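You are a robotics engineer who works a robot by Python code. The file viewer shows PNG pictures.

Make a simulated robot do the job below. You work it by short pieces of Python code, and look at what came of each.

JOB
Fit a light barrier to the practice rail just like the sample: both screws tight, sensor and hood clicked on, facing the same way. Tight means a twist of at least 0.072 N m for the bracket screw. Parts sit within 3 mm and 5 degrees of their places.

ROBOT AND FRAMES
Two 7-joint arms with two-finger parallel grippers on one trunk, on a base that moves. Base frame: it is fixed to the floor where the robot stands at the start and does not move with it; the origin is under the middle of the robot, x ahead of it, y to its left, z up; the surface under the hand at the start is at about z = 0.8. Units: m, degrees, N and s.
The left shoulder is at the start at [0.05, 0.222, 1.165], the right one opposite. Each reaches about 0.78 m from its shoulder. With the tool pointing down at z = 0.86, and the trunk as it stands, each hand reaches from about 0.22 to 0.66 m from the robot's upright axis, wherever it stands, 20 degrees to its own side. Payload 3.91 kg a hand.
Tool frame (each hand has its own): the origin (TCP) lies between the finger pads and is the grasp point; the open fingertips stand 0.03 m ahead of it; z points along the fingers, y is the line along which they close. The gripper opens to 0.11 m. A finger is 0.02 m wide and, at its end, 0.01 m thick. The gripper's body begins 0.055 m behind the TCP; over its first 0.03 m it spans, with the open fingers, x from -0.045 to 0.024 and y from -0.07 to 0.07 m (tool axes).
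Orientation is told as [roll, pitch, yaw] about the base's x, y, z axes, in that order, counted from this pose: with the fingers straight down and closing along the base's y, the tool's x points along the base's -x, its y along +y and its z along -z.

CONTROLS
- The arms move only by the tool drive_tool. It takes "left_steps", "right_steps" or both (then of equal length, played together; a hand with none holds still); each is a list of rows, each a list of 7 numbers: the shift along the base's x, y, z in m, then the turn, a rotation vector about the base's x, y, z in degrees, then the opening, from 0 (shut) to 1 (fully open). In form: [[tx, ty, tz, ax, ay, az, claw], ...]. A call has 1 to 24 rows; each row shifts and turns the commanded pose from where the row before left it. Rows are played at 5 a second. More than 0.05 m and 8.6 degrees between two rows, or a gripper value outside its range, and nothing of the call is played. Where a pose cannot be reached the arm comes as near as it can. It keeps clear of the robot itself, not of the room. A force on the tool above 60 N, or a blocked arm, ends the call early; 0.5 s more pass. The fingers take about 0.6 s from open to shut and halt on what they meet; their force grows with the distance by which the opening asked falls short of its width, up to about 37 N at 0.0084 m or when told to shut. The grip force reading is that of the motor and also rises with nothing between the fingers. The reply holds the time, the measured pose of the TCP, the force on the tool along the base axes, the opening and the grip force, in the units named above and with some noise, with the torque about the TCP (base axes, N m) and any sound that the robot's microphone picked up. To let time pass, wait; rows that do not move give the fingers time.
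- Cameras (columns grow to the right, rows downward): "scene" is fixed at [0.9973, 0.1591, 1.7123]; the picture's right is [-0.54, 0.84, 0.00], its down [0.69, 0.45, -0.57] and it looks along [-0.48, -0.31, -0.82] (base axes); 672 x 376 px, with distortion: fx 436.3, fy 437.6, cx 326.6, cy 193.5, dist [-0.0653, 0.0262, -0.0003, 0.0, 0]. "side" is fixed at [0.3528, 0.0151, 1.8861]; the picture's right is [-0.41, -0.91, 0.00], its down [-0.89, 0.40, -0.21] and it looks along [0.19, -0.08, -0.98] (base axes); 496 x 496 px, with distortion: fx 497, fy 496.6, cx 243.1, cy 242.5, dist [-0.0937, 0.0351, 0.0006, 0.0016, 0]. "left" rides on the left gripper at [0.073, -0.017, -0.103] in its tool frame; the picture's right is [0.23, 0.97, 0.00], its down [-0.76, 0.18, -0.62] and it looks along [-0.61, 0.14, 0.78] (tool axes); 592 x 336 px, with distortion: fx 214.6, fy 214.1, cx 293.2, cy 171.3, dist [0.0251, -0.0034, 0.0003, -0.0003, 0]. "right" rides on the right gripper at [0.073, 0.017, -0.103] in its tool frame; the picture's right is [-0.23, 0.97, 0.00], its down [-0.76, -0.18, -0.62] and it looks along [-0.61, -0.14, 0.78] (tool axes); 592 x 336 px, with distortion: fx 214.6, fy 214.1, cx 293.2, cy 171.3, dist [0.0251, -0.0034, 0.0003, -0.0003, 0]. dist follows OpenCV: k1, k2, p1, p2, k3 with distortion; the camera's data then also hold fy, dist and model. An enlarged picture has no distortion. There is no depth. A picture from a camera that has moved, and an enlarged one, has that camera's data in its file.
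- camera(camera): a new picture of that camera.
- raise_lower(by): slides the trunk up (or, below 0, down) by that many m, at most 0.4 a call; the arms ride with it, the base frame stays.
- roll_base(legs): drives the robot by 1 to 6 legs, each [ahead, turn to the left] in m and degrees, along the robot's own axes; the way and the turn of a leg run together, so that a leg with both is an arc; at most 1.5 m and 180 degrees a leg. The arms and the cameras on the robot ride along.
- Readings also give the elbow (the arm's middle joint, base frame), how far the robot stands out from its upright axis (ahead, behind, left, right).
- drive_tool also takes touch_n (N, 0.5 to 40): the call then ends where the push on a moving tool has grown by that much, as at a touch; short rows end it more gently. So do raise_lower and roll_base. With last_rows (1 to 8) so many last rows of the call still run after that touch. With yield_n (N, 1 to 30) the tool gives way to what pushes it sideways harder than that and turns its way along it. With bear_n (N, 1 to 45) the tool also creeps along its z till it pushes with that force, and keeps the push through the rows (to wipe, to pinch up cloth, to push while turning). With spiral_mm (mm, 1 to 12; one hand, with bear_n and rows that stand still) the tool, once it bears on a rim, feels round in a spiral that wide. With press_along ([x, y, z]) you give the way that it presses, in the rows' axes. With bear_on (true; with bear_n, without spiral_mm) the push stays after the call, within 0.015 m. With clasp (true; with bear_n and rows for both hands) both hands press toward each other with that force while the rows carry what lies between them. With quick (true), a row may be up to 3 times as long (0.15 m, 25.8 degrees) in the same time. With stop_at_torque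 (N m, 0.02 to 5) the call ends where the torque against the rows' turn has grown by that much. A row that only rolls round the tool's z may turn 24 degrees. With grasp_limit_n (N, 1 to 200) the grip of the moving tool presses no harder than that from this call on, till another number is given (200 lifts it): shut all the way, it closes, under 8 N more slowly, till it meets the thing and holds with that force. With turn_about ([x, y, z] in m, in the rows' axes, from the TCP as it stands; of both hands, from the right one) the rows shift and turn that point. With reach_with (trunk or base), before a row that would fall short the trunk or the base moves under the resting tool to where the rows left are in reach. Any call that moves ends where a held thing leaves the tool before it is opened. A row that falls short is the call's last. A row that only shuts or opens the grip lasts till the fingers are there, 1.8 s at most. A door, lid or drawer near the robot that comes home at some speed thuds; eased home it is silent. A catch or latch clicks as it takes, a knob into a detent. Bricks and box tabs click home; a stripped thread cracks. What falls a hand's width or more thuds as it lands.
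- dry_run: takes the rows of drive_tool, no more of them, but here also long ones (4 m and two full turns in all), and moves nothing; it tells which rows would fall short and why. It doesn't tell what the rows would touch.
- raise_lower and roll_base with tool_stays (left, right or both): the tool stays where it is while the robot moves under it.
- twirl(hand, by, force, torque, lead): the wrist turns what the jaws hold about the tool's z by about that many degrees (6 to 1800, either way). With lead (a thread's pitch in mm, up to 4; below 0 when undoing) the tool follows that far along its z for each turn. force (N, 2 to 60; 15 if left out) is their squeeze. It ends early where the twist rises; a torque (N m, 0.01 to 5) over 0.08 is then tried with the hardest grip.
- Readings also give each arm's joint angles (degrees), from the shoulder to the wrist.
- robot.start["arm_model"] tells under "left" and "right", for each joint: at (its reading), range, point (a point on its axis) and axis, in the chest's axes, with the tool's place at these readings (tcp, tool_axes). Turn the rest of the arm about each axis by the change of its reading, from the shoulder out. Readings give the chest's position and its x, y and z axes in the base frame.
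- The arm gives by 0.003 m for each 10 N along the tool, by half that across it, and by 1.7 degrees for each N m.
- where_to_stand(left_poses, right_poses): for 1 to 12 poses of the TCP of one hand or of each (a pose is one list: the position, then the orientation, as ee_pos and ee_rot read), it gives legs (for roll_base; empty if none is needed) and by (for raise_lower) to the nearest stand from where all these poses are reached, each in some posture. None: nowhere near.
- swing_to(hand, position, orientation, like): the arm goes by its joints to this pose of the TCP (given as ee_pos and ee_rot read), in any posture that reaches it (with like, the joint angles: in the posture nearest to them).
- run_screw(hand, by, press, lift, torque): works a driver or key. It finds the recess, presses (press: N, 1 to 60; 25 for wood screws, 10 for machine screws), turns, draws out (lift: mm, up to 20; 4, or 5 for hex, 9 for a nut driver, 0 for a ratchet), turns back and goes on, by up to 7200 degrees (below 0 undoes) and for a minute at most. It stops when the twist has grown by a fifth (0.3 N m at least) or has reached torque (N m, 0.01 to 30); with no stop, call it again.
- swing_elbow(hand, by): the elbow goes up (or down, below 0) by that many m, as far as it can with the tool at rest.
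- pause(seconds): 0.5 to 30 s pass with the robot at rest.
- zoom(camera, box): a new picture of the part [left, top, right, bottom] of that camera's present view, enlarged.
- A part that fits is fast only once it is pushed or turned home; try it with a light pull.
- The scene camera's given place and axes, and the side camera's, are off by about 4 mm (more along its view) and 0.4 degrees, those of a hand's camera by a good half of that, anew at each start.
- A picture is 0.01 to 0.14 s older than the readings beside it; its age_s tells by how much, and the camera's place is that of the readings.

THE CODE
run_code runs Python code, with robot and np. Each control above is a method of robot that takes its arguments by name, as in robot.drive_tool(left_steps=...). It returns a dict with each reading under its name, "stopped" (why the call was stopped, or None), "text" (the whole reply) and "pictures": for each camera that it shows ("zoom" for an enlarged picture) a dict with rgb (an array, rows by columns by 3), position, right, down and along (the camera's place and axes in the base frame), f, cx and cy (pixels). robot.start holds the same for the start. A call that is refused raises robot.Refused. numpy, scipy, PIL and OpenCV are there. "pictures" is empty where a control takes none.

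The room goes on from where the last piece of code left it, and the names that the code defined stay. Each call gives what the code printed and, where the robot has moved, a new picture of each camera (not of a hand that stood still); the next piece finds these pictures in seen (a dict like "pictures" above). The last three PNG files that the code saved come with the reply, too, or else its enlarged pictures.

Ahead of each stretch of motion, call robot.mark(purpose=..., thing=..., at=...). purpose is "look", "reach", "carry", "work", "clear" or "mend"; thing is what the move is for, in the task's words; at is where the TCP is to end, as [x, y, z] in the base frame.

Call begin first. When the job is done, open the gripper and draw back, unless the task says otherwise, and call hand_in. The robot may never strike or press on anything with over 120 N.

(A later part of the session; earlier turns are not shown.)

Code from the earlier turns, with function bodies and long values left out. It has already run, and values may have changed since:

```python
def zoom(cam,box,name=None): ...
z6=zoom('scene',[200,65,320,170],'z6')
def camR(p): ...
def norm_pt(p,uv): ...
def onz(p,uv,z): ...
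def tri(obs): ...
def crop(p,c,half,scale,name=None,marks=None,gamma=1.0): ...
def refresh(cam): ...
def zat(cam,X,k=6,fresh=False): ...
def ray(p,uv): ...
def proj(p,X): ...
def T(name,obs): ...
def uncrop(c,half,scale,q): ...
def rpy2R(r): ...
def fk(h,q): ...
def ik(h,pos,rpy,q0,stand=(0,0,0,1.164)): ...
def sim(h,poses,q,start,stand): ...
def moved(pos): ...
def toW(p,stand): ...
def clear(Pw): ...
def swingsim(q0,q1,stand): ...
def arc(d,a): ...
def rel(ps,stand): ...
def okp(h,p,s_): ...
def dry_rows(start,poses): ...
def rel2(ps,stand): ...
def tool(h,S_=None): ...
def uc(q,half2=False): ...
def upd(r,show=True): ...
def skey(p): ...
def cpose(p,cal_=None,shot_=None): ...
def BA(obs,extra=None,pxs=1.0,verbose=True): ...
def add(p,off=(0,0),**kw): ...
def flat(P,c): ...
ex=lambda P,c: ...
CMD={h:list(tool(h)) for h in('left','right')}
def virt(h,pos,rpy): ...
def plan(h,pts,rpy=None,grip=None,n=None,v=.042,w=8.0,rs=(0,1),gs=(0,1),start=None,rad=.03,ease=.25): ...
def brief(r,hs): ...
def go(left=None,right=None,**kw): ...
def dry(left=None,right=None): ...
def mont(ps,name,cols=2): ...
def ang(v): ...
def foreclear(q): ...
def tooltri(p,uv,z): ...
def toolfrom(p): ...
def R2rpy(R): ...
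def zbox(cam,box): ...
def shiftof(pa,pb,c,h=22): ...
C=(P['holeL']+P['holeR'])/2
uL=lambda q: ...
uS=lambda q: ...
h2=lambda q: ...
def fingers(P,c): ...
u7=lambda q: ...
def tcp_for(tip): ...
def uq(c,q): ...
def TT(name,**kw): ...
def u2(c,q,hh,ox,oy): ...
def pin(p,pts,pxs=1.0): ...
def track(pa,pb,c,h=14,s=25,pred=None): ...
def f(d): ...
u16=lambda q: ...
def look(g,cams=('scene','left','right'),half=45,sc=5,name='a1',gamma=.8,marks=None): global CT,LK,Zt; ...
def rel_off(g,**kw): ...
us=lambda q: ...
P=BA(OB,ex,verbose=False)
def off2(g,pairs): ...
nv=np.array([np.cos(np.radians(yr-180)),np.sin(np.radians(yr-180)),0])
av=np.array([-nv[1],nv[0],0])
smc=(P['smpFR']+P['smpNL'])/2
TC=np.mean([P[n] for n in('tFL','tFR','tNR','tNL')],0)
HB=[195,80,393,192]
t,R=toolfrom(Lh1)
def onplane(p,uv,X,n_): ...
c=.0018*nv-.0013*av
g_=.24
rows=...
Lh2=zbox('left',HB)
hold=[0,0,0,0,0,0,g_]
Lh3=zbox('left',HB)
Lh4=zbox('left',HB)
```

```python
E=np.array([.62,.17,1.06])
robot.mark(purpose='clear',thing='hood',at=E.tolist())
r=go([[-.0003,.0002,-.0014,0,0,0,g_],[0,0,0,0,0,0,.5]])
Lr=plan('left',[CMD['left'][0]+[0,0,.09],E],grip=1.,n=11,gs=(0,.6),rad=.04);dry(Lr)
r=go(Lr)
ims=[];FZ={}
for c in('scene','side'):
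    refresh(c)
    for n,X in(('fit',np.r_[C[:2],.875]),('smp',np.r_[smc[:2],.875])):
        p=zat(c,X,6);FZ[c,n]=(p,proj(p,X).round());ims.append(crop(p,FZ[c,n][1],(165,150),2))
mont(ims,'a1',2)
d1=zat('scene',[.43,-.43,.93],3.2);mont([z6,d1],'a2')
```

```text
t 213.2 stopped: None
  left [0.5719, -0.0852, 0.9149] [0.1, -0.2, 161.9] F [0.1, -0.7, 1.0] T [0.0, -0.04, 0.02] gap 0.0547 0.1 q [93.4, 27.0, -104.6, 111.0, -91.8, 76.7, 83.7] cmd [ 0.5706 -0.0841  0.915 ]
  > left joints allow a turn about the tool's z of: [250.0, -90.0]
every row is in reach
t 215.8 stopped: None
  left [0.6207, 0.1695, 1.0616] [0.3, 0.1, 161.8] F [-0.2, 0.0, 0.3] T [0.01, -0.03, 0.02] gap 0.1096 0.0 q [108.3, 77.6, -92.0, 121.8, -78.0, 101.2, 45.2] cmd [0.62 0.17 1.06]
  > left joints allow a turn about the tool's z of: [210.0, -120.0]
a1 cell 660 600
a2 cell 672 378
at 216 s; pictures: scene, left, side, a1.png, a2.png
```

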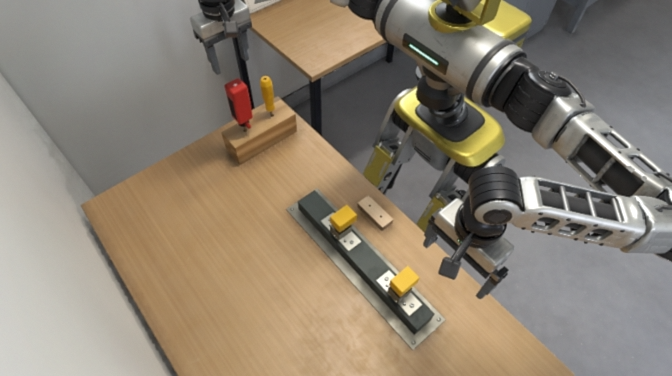

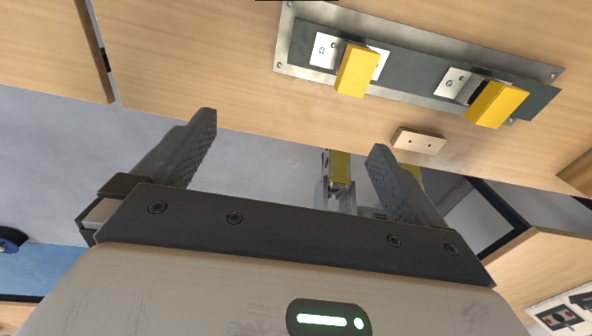

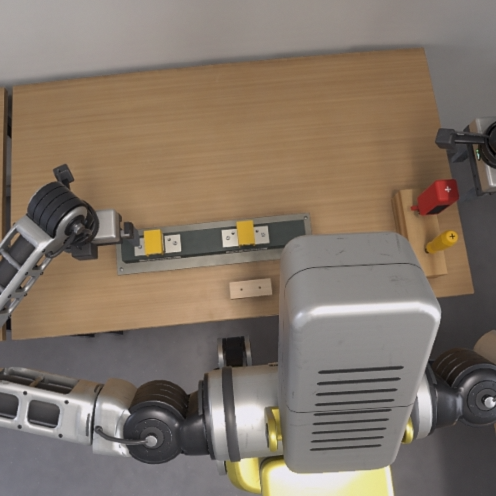

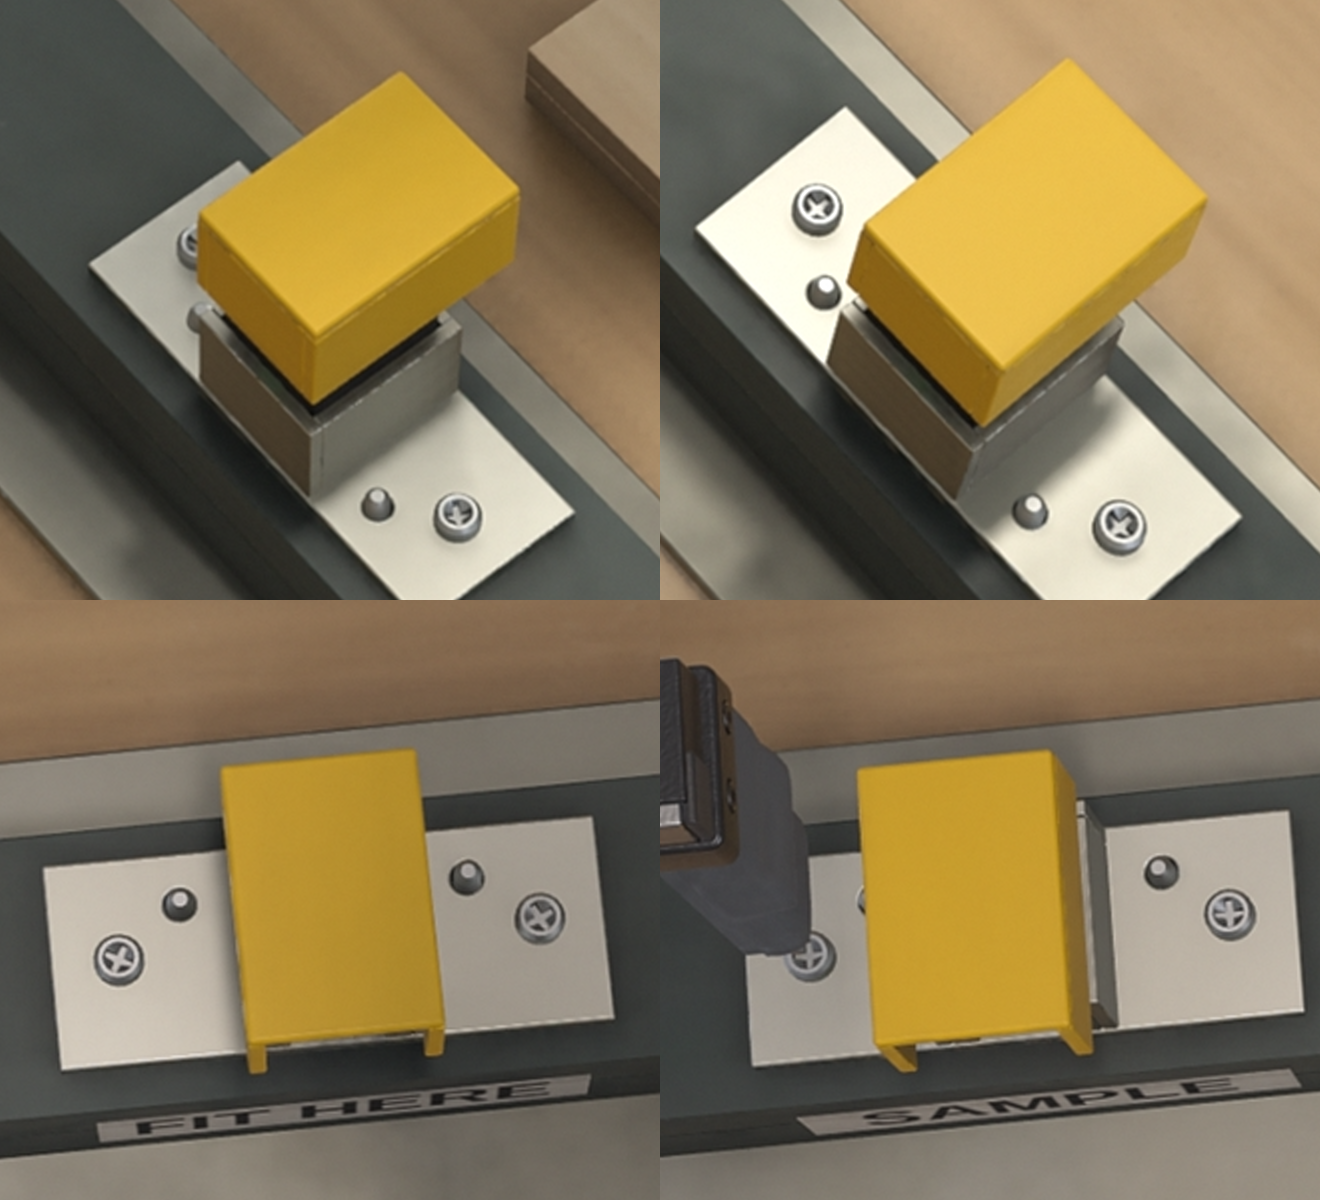

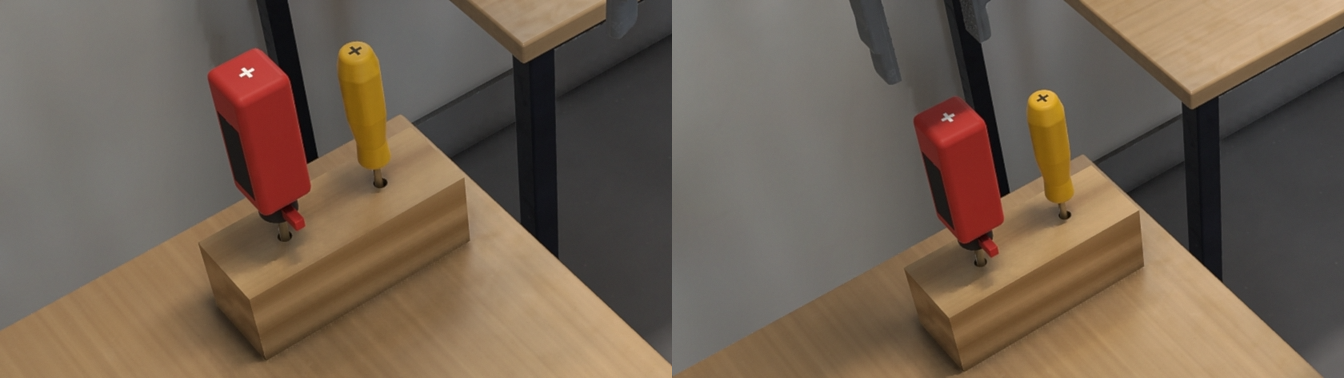

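```python
def FT(n,a,b):
    ox=0 if n=='fit' else 660
    return tri([(FZ['scene',n][0],uncrop(FZ['scene',n][1],(165,150),2,(a[0]-ox,a[1]))),(FZ['side',n][0],uncrop(FZ['side',n][1],(165,150),2,(b[0]-ox,b[1]-600)))])[0]
M={'fit':dict(FL=((316,335),(221,768)),FR=((198,214),(415,750)),NR=((402,71),(442,1023)),NL=((520,189),(247,1041)),pFR=((89,265),(592,817)),pNL=((574,513),(62,1070)),scr=((458,512),(119,956))),
   'smp':dict(FL=((1003,367),(858,769)),FR=((864,224),(1050,751)),NR=((1068,58),(1066,1025)),NL=((1208,198),(874,1042)),pFR=((695,230),(1288,811)),pNL=((1241,517),(752,1066)),scr=((1121,523),(809,953)))}
for n,m in M.items():
    X={k:FT(n,*v) for k,v in m.items()};b=(X['pFR']+X['pNL'])/2;h=np.mean([X[k] for k in('FL','FR','NR','NL')],0)
    print(n,'plate',b,'hood rel mm',np.round([(h-b)@nv*1e3,(h-b)@av*1e3,(h-b)[2]*1e3],1),'hood yaw',round(ang(X['FL']+X['FR']-X['NL']-X['NR']),1),'head above plate',round((X['scr']-b)[2]*1e3,1))
print('rail holes middle',(P['holeL']+P['holeR'])/2)
```

```text
fit plate [ 0.5702 -0.0842  0.8426] hood rel mm [-5.6  0.2 62.1] hood yaw -18.6 head above plate 4.8
smp plate [0.6295 0.0965 0.8428] hood rel mm [-5.7 -0.1 62. ] hood yaw -18.4 head above plate 4.2
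rail holes middle [ 0.5703 -0.0844  0.8392]
at 216 s; pictures: none, as the robot has not moved
```

Request:
hand_in()

```text
Handed in.
```

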